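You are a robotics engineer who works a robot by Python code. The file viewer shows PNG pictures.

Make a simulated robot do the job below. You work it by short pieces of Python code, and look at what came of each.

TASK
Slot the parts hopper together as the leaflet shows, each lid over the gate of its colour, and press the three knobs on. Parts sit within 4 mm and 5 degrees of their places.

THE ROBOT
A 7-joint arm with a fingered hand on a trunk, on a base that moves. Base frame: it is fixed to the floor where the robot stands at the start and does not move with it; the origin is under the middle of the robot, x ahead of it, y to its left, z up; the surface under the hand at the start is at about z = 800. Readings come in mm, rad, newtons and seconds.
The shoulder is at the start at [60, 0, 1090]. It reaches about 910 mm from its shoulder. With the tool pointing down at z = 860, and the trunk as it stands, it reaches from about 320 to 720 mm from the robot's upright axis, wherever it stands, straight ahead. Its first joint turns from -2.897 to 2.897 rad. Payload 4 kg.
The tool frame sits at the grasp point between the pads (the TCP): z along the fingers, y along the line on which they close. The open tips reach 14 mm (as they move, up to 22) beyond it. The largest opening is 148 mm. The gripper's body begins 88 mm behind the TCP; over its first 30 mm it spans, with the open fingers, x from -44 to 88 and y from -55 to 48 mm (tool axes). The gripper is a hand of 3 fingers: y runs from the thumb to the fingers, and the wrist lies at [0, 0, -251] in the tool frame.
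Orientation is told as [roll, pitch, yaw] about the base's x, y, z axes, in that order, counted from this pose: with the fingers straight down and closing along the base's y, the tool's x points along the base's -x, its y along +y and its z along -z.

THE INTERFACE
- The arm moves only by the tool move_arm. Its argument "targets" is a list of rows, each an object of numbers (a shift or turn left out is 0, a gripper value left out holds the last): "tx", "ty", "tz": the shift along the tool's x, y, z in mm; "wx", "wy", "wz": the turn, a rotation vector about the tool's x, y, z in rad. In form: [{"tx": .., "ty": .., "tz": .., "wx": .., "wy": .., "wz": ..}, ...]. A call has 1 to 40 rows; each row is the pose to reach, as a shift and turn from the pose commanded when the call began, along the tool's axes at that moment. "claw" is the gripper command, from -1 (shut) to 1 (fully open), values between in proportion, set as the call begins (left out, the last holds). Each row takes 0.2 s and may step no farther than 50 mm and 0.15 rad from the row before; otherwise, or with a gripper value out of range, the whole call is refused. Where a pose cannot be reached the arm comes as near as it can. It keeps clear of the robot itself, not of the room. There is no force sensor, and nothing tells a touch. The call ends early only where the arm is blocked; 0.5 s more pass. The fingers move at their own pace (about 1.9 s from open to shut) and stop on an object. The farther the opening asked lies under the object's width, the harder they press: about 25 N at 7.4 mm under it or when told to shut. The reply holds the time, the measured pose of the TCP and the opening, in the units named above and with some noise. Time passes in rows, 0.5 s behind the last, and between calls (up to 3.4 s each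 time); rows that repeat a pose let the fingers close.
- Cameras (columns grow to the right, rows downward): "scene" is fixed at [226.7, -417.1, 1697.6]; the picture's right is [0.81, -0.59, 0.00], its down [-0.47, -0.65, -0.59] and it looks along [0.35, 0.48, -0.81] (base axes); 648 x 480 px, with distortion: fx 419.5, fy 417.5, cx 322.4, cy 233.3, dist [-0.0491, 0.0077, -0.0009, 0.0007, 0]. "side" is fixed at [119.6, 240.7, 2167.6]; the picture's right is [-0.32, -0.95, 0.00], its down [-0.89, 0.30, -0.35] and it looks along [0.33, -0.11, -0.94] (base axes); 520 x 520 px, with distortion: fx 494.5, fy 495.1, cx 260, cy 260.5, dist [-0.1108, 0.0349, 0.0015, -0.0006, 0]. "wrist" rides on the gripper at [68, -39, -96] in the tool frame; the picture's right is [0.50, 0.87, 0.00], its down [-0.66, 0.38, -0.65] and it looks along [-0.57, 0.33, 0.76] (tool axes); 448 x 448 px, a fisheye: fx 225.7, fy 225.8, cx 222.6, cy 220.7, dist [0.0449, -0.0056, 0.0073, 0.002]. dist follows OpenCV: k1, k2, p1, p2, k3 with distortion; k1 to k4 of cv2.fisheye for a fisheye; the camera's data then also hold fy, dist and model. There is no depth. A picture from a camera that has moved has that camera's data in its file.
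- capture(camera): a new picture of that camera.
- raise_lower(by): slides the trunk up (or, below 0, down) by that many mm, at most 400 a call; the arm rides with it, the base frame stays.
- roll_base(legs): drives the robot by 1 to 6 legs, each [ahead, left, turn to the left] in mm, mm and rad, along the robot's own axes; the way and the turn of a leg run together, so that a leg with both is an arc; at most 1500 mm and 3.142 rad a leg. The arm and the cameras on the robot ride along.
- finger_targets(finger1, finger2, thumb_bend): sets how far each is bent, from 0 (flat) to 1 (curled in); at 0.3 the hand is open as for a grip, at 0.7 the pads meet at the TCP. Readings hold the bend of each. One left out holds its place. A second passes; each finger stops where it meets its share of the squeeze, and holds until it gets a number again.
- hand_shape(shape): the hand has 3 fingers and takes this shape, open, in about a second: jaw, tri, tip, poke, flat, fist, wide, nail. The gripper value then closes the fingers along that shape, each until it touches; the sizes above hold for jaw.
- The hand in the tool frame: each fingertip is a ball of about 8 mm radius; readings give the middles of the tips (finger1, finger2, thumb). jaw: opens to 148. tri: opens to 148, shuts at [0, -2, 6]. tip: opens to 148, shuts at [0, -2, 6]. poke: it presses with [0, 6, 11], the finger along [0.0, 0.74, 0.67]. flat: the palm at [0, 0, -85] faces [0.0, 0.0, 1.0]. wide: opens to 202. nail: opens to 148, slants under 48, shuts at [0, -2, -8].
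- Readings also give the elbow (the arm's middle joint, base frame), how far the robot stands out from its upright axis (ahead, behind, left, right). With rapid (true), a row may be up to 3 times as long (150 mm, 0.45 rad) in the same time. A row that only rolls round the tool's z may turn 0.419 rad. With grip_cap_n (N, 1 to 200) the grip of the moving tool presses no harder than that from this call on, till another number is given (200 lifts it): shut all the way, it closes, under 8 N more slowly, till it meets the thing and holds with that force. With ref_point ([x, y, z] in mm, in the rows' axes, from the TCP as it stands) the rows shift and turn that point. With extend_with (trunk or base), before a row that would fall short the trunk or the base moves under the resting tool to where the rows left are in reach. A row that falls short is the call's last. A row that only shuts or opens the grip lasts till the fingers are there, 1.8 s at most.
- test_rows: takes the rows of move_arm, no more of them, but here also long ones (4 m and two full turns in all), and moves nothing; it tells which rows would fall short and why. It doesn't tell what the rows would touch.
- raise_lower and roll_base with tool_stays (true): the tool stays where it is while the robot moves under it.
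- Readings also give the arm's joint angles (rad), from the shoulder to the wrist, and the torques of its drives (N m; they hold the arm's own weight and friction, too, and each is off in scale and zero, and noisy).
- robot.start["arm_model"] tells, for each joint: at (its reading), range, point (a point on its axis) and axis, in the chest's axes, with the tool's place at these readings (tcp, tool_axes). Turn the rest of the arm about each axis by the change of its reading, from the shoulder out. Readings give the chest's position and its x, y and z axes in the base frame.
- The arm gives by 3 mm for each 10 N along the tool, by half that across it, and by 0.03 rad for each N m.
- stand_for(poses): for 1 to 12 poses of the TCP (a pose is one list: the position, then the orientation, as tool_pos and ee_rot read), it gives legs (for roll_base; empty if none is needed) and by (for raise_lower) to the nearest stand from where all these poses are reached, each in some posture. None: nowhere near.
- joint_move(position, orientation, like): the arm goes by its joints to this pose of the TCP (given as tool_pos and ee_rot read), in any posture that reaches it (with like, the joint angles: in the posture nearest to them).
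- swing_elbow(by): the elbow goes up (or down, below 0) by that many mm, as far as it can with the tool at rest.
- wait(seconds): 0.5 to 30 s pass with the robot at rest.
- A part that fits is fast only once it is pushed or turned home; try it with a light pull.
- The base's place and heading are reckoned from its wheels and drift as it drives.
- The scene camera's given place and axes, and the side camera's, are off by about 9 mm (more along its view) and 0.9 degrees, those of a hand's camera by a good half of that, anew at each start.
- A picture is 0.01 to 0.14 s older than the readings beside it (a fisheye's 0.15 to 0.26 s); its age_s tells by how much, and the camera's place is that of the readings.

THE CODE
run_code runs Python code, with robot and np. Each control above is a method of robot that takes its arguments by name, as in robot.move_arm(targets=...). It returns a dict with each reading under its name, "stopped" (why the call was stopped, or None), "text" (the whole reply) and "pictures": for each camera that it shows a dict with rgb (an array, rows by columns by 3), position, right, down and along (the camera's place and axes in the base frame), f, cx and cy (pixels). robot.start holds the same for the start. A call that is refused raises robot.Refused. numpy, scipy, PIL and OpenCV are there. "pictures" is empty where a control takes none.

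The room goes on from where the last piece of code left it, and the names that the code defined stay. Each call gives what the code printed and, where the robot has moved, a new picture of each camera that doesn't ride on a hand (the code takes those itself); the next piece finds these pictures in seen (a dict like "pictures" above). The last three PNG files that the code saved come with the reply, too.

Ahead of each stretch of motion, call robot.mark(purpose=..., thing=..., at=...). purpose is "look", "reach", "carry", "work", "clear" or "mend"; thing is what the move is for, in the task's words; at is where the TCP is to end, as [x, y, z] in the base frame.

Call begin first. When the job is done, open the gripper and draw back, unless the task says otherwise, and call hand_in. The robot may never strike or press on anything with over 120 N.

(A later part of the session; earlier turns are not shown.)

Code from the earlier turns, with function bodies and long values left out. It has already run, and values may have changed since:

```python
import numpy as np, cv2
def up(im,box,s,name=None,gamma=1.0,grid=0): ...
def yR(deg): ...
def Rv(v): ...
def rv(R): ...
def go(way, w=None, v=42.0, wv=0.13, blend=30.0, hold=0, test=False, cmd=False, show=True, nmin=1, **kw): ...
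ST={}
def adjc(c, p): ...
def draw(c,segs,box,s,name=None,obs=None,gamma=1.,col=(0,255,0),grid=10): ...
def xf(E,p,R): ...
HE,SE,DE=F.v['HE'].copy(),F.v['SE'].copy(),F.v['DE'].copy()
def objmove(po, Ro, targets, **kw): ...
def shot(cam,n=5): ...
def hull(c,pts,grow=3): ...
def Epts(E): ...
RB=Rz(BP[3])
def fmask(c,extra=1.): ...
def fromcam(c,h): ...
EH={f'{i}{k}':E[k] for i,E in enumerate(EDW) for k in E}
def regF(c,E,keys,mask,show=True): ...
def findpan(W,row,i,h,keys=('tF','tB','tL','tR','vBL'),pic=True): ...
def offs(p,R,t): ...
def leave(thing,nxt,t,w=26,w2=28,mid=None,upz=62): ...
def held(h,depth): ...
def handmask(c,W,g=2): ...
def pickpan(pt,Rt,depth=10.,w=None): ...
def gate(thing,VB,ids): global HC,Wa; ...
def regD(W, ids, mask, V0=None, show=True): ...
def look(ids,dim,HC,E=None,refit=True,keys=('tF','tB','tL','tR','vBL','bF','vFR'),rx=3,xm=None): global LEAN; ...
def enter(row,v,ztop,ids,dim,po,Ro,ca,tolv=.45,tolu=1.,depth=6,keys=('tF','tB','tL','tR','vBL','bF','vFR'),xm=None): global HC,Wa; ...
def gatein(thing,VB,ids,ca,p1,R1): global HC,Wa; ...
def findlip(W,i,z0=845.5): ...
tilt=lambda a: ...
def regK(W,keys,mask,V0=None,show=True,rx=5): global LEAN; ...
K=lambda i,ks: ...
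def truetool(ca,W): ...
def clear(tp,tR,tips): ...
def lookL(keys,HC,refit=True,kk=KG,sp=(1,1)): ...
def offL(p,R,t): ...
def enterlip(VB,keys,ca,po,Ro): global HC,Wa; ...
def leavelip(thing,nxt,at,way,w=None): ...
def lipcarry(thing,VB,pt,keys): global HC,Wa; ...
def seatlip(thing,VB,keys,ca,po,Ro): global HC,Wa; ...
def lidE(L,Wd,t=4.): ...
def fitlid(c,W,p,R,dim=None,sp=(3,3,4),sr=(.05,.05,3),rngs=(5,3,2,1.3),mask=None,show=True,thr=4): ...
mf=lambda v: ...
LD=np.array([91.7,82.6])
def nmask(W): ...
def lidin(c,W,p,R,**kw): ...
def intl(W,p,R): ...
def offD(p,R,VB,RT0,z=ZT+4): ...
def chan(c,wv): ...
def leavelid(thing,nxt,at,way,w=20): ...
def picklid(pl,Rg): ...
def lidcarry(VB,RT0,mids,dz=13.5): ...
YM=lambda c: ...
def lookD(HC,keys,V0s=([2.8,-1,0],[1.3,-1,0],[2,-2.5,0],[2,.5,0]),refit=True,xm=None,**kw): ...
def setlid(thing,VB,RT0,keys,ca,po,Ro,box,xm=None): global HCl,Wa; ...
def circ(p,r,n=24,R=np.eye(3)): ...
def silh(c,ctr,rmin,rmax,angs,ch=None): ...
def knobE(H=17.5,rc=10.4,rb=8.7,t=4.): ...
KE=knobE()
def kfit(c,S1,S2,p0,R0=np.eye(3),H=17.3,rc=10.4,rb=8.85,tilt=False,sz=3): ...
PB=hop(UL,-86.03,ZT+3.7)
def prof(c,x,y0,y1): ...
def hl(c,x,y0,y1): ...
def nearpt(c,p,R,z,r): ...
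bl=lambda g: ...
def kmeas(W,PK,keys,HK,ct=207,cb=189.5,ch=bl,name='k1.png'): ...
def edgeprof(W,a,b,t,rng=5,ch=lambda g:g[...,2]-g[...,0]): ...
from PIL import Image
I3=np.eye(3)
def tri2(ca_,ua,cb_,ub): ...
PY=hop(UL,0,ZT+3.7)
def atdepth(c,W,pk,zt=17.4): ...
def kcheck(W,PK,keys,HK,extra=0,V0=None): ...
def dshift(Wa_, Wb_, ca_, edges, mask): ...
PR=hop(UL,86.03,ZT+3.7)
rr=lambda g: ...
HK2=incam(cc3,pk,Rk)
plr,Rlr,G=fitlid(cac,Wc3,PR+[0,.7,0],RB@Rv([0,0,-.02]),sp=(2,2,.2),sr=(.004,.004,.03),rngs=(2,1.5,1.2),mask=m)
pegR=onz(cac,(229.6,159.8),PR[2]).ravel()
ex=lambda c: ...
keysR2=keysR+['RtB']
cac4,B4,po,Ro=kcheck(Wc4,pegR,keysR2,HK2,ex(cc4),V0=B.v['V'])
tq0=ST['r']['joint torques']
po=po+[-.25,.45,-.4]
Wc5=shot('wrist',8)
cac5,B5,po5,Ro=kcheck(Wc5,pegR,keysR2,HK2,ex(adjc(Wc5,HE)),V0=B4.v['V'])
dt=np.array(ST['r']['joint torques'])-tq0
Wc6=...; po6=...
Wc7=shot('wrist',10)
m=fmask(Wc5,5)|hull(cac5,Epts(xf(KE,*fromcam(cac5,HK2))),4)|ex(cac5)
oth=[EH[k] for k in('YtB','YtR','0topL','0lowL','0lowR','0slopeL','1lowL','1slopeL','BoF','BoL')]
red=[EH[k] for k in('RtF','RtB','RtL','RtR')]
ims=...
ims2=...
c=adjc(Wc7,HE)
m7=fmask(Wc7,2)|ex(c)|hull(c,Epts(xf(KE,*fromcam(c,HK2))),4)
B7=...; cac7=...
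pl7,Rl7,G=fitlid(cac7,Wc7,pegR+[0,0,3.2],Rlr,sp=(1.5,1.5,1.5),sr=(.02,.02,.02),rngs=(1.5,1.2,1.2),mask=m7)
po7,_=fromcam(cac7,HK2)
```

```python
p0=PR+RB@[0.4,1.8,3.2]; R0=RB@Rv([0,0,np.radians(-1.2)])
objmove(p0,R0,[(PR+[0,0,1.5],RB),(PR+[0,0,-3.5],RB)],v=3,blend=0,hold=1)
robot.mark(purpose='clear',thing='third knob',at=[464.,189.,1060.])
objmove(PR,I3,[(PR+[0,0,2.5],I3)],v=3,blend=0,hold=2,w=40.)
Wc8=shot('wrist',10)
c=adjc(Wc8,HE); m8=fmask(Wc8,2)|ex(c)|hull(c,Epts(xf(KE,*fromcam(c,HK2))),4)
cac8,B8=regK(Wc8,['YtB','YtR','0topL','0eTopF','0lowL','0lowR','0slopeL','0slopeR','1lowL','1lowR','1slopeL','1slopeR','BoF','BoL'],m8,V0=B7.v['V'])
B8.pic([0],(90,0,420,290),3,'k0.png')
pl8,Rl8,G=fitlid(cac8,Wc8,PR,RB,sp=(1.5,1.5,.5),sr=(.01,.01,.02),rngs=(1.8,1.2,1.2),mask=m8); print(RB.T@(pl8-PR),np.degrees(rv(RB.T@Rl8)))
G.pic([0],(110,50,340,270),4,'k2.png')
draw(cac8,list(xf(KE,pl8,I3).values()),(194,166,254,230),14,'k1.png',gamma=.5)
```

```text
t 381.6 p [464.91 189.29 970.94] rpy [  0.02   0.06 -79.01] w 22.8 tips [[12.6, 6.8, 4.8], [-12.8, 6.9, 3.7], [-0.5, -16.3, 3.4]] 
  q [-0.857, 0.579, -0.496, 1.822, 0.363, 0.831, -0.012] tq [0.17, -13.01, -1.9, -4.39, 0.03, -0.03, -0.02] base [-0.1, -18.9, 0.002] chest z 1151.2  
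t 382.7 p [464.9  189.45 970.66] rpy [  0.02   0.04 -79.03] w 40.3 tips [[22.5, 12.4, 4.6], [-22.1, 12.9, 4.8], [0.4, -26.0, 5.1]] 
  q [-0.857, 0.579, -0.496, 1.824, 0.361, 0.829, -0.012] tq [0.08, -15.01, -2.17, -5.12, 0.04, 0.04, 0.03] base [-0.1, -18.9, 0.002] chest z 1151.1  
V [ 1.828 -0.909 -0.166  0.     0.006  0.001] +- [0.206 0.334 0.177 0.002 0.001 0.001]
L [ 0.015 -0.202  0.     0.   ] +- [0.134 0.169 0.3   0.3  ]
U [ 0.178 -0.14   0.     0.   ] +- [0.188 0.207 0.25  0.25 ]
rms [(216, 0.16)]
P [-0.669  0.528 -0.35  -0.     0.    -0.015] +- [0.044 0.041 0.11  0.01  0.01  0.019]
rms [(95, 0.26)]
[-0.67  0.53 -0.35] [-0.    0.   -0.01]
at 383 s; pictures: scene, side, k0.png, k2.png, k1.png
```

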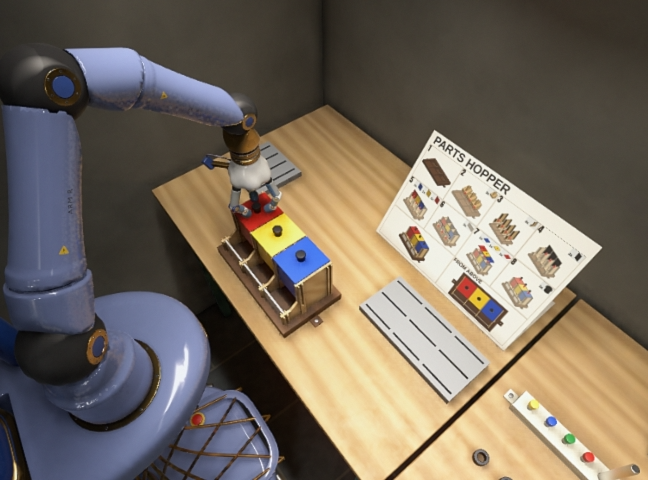

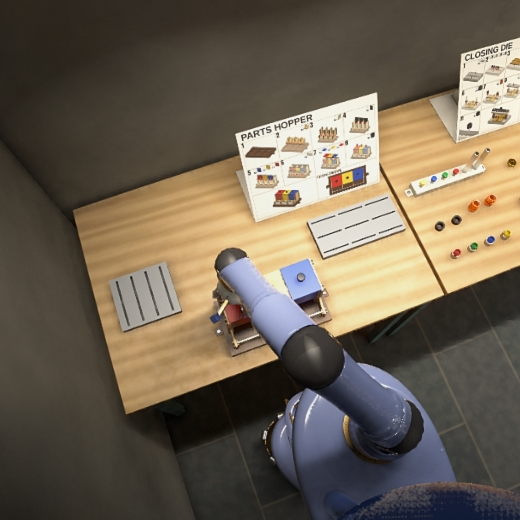

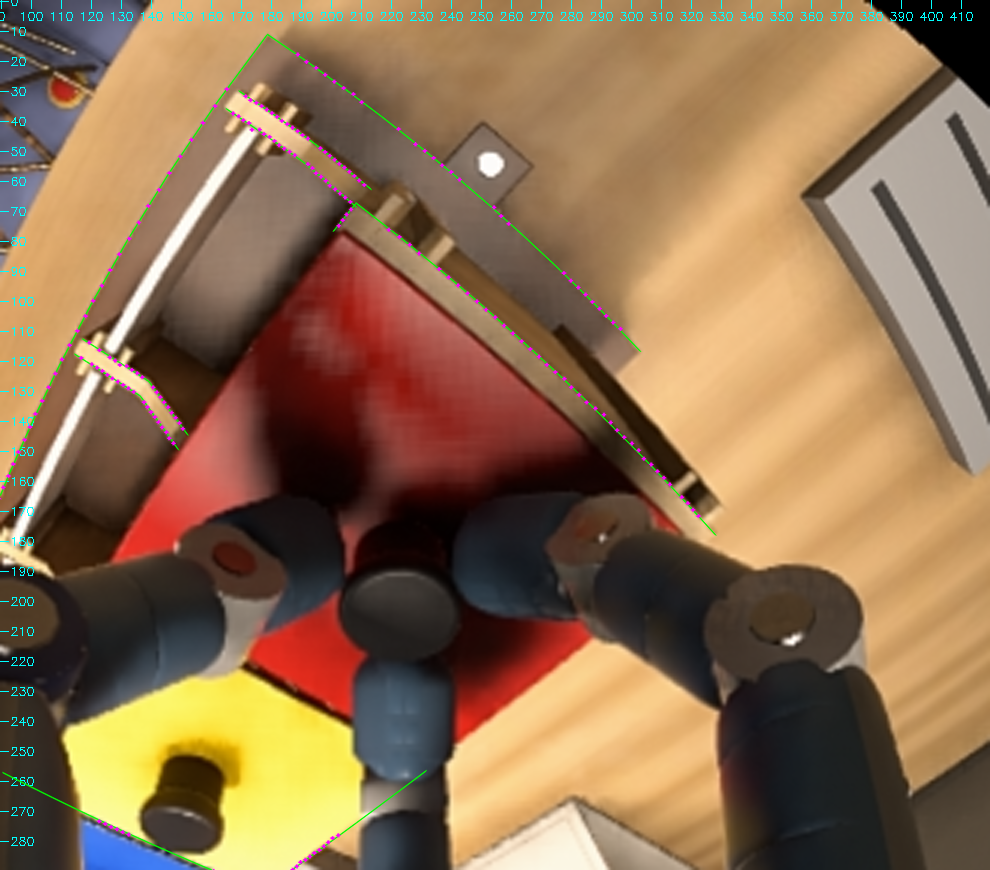

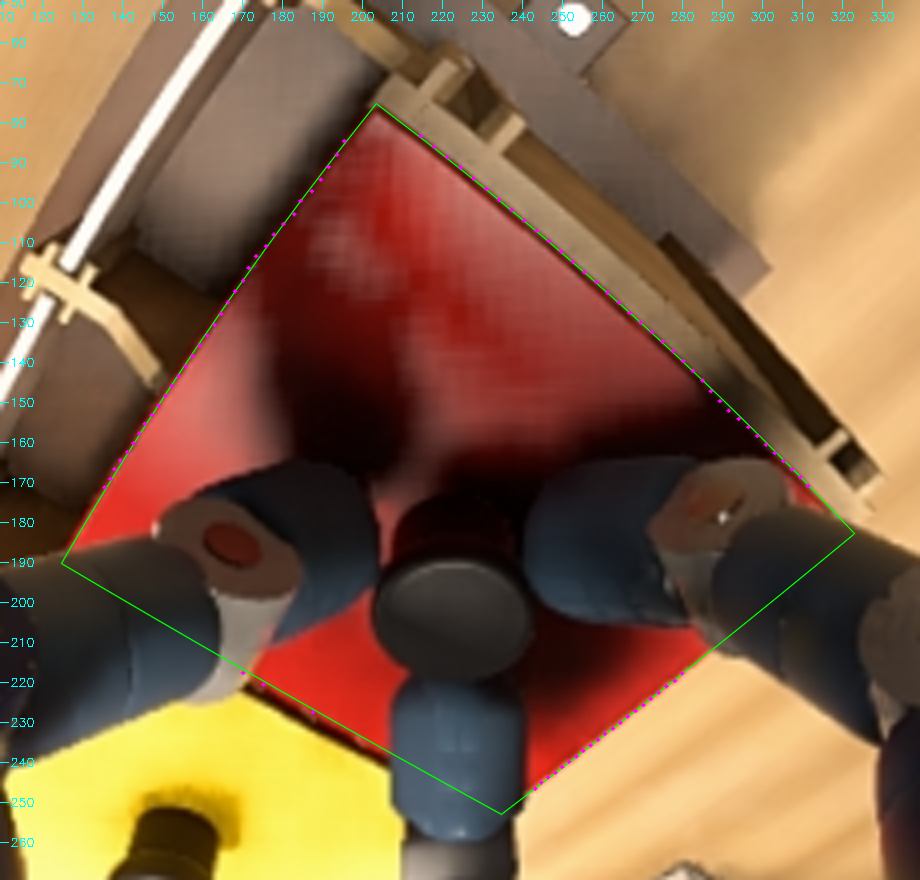

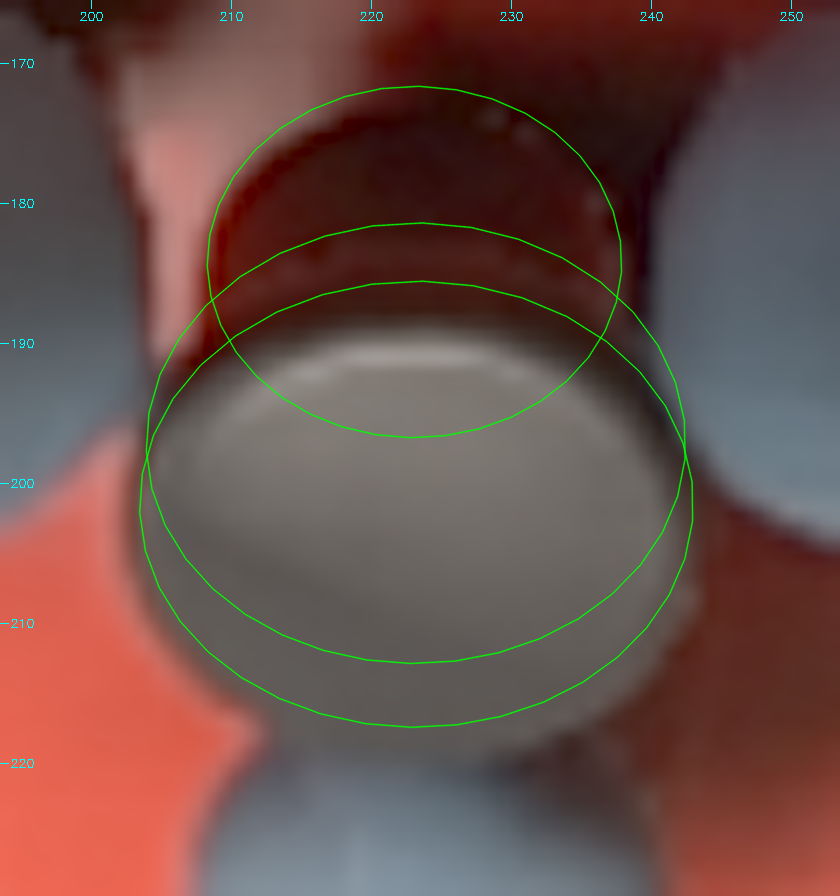

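```python
robot.mark(purpose='clear',thing='parts hopper',at=[350.,310.,1080.])
go([(np.r_[ST['p'][:2],1035.],yR(-79)),(np.array([350,310,1080.]),yR(-79))],w=148.,blend=25,hold=3)
Wf=shot('wrist',10); Sf=shot('scene',8); Df=shot('side',8)
up(Wf['rgbf'].clip(0,255).astype(np.uint8),(100,140,340,380),4,'k0.png',0.8,0)
up(Sf['rgbf'].clip(0,255).astype(np.uint8),(205,180,355,345),6,'k1.png',0.85,0)
up(Df['rgbf'].clip(0,255).astype(np.uint8),(200,245,345,365),7,'k2.png',0.9,0)
```

```text
t 385.0 p [ 349.8   308.53 1079.2 ] rpy [ -0.04   0.15 -79.  ] w 148.3 tips [[70.3, 40.9, 5.2], [-70.7, 42.1, 6.1], [-0.7, -81.9, 5.9]] 
  q [-1.234, 0.347, -0.478, 1.77, 0.18, 1.066, 0.499] tq [0.58, -12.3, -1.4, -6.3, 0.09, 0.06, -0.04] base [-0.1, -18.9, 0.002] chest z 1151.1
at 385 s; pictures: scene, side, k0.png, k1.png, k2.png
```

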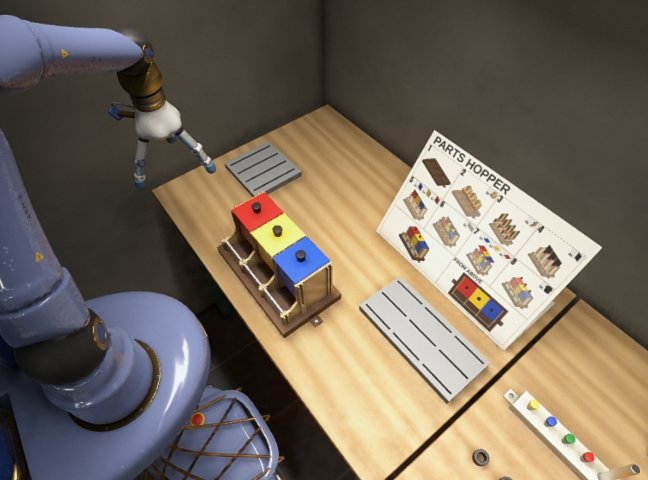

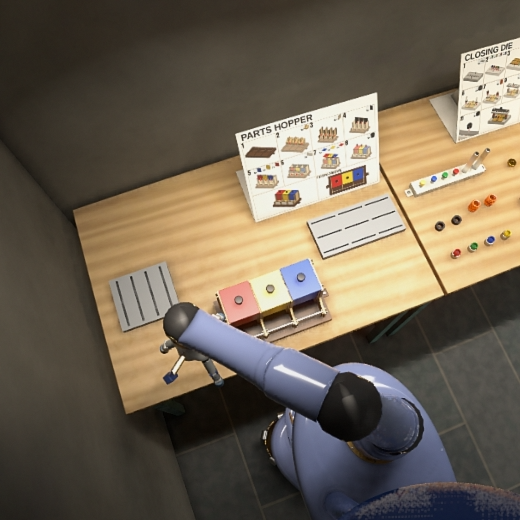

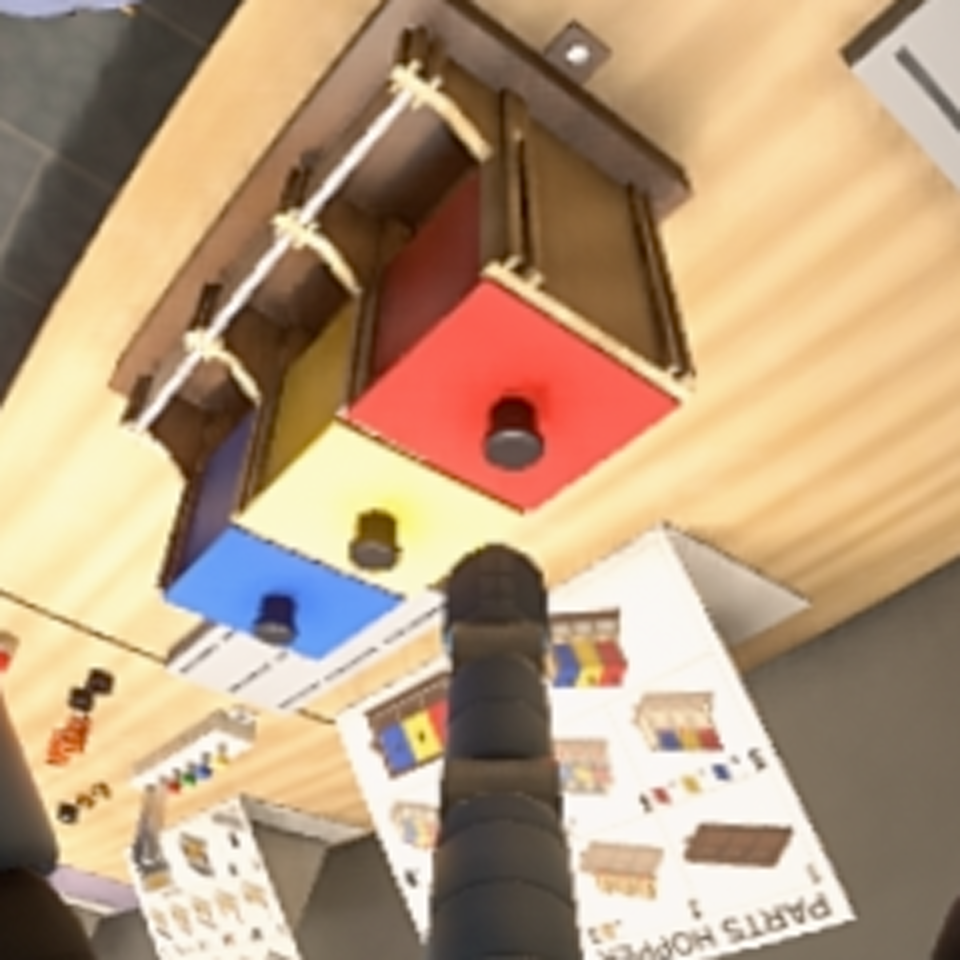

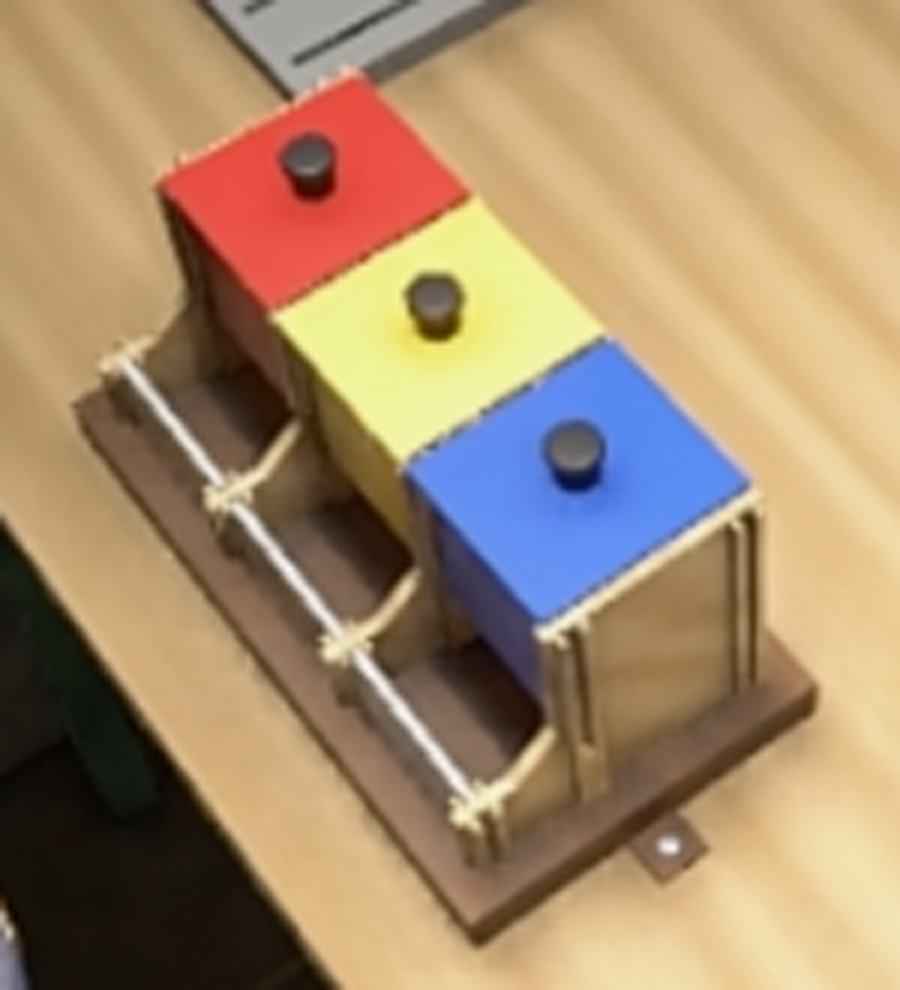

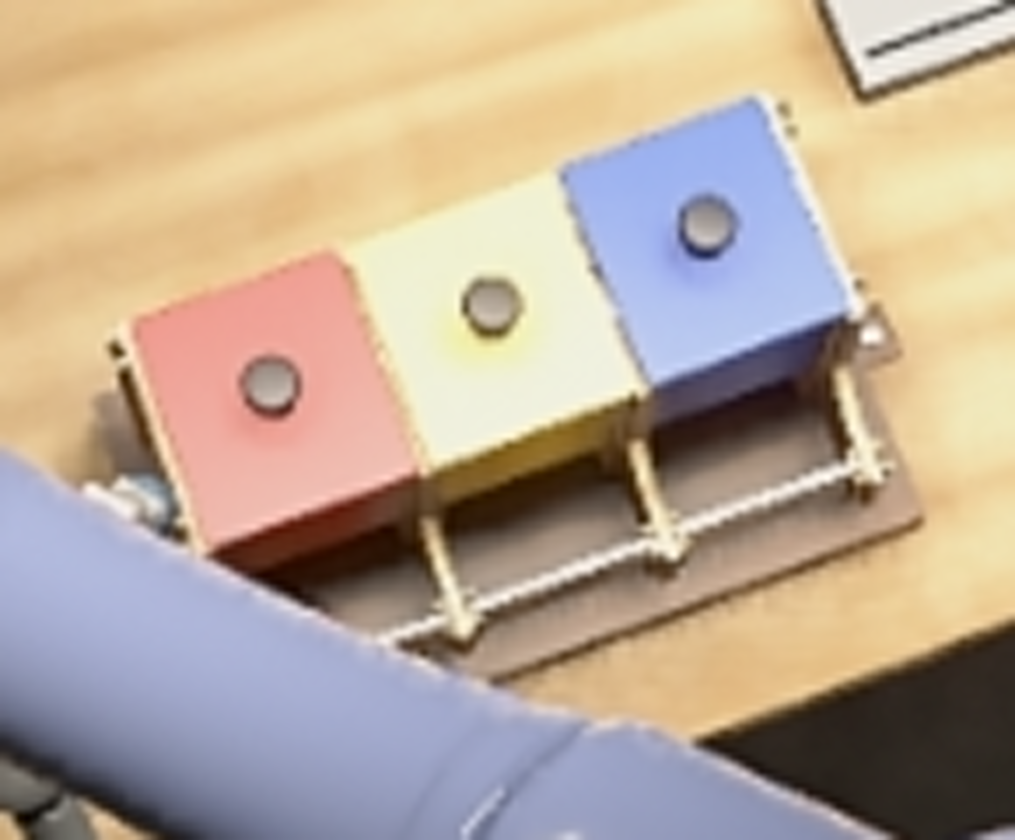

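```python
for k,e in xf(lidE(*LD),PR,RB).items():
    if k[0]=='t': EH['R'+k]=e
c=adjc(Wf,HE); mk=hull(c,Epts(xf(KE,PB,I3)),2)|hull(c,Epts(xf(KE,PY,I3)),2)|hull(c,Epts(xf(KE,PR,I3)),2); mf_=fmask(Wf,2)|mk
kk=['RtF','RtB','YtF','YtB','UtF','UtB','UtR','0topL','0lowL','0lowR','0slopeL','0slopeR','1lowL','1lowR','1slopeL','1slopeR','2lowL','2lowR','2slopeL','2slopeR','BoF','BoL']
caf,Bf=regK(Wf,kk,mf_,V0=B8.v['V'])
segs=[EH[k] for k in EH if k[:2] in('Ut','Yt','Rt')]
for P in(PB,PY,PR): segs+=circ(P+[0,0,17.3],10.4)+circ(P,8.8)
draw(caf,segs,(130,190,290,320),6,'k0.png',gamma=.8)
for nm,P in(('red',PR),('yellow',PY),('blue',PB)):
    pl_,Rl_,G=fitlid(caf,Wf,P,RB,sp=(1.5,1.5,.5),sr=(.01,.01,.02),rngs=(1.5,1.2,1.2),mask=mf_,show=False); print(nm,RB.T@(pl_-P),np.degrees(rv(RB.T@Rl_)))
up(Sf['rgbf'].clip(0,255).astype(np.uint8),(370,120,610,355),4,'k1.png',1.0,0)
```

```text
V [ 1.714 -0.936 -0.429 -0.    -0.011  0.002] +- [0.37  0.454 0.424 0.002 0.001 0.001]
L [-0.064  0.459  0.315 -0.   ] +- [0.129 0.212 0.257 0.3  ]
U [0.056 0.132 0.166 0.   ] +- [0.238 0.24  0.241 0.25 ]
rms [(252, 0.16)]
red [-0.5   1.89  0.82] [-0.  0. -0.]
yellow [-0.42 -0.12  0.03] [ 0. -0.  0.]
blue [ 0.82  2.9  -0.08] [-0.  0.  0.]
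at 385 s; pictures: k0.png, k1.png
```

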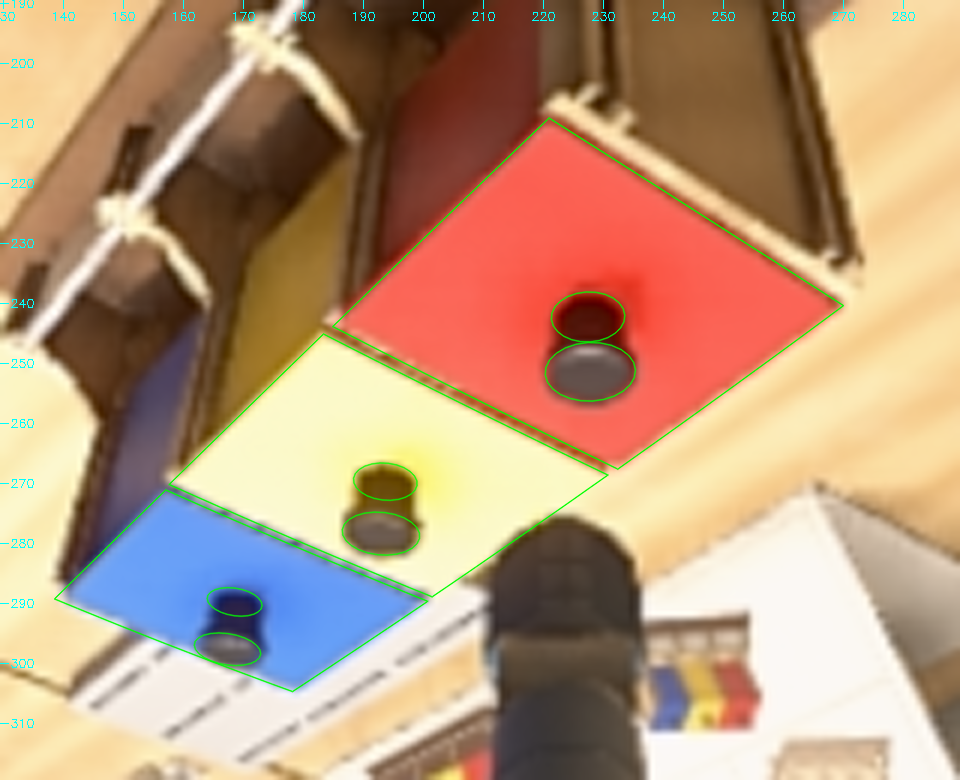

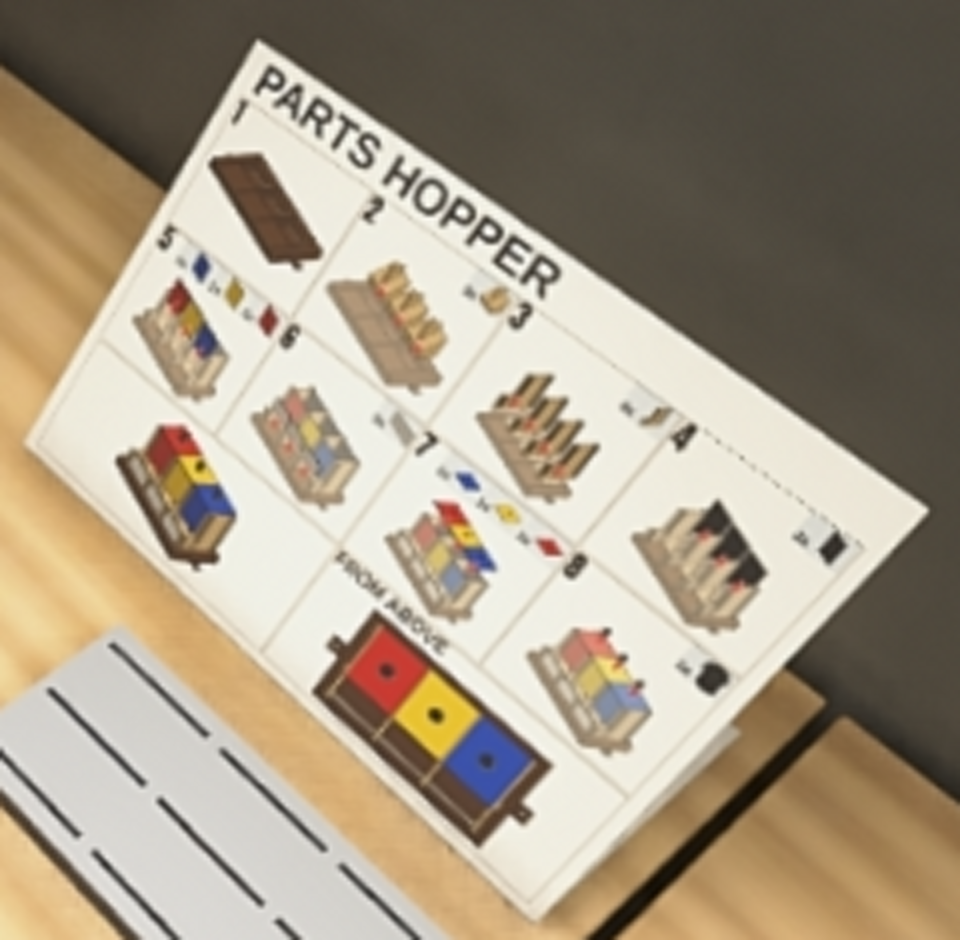

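Request:
hand_in()

```text
Handed in.
```

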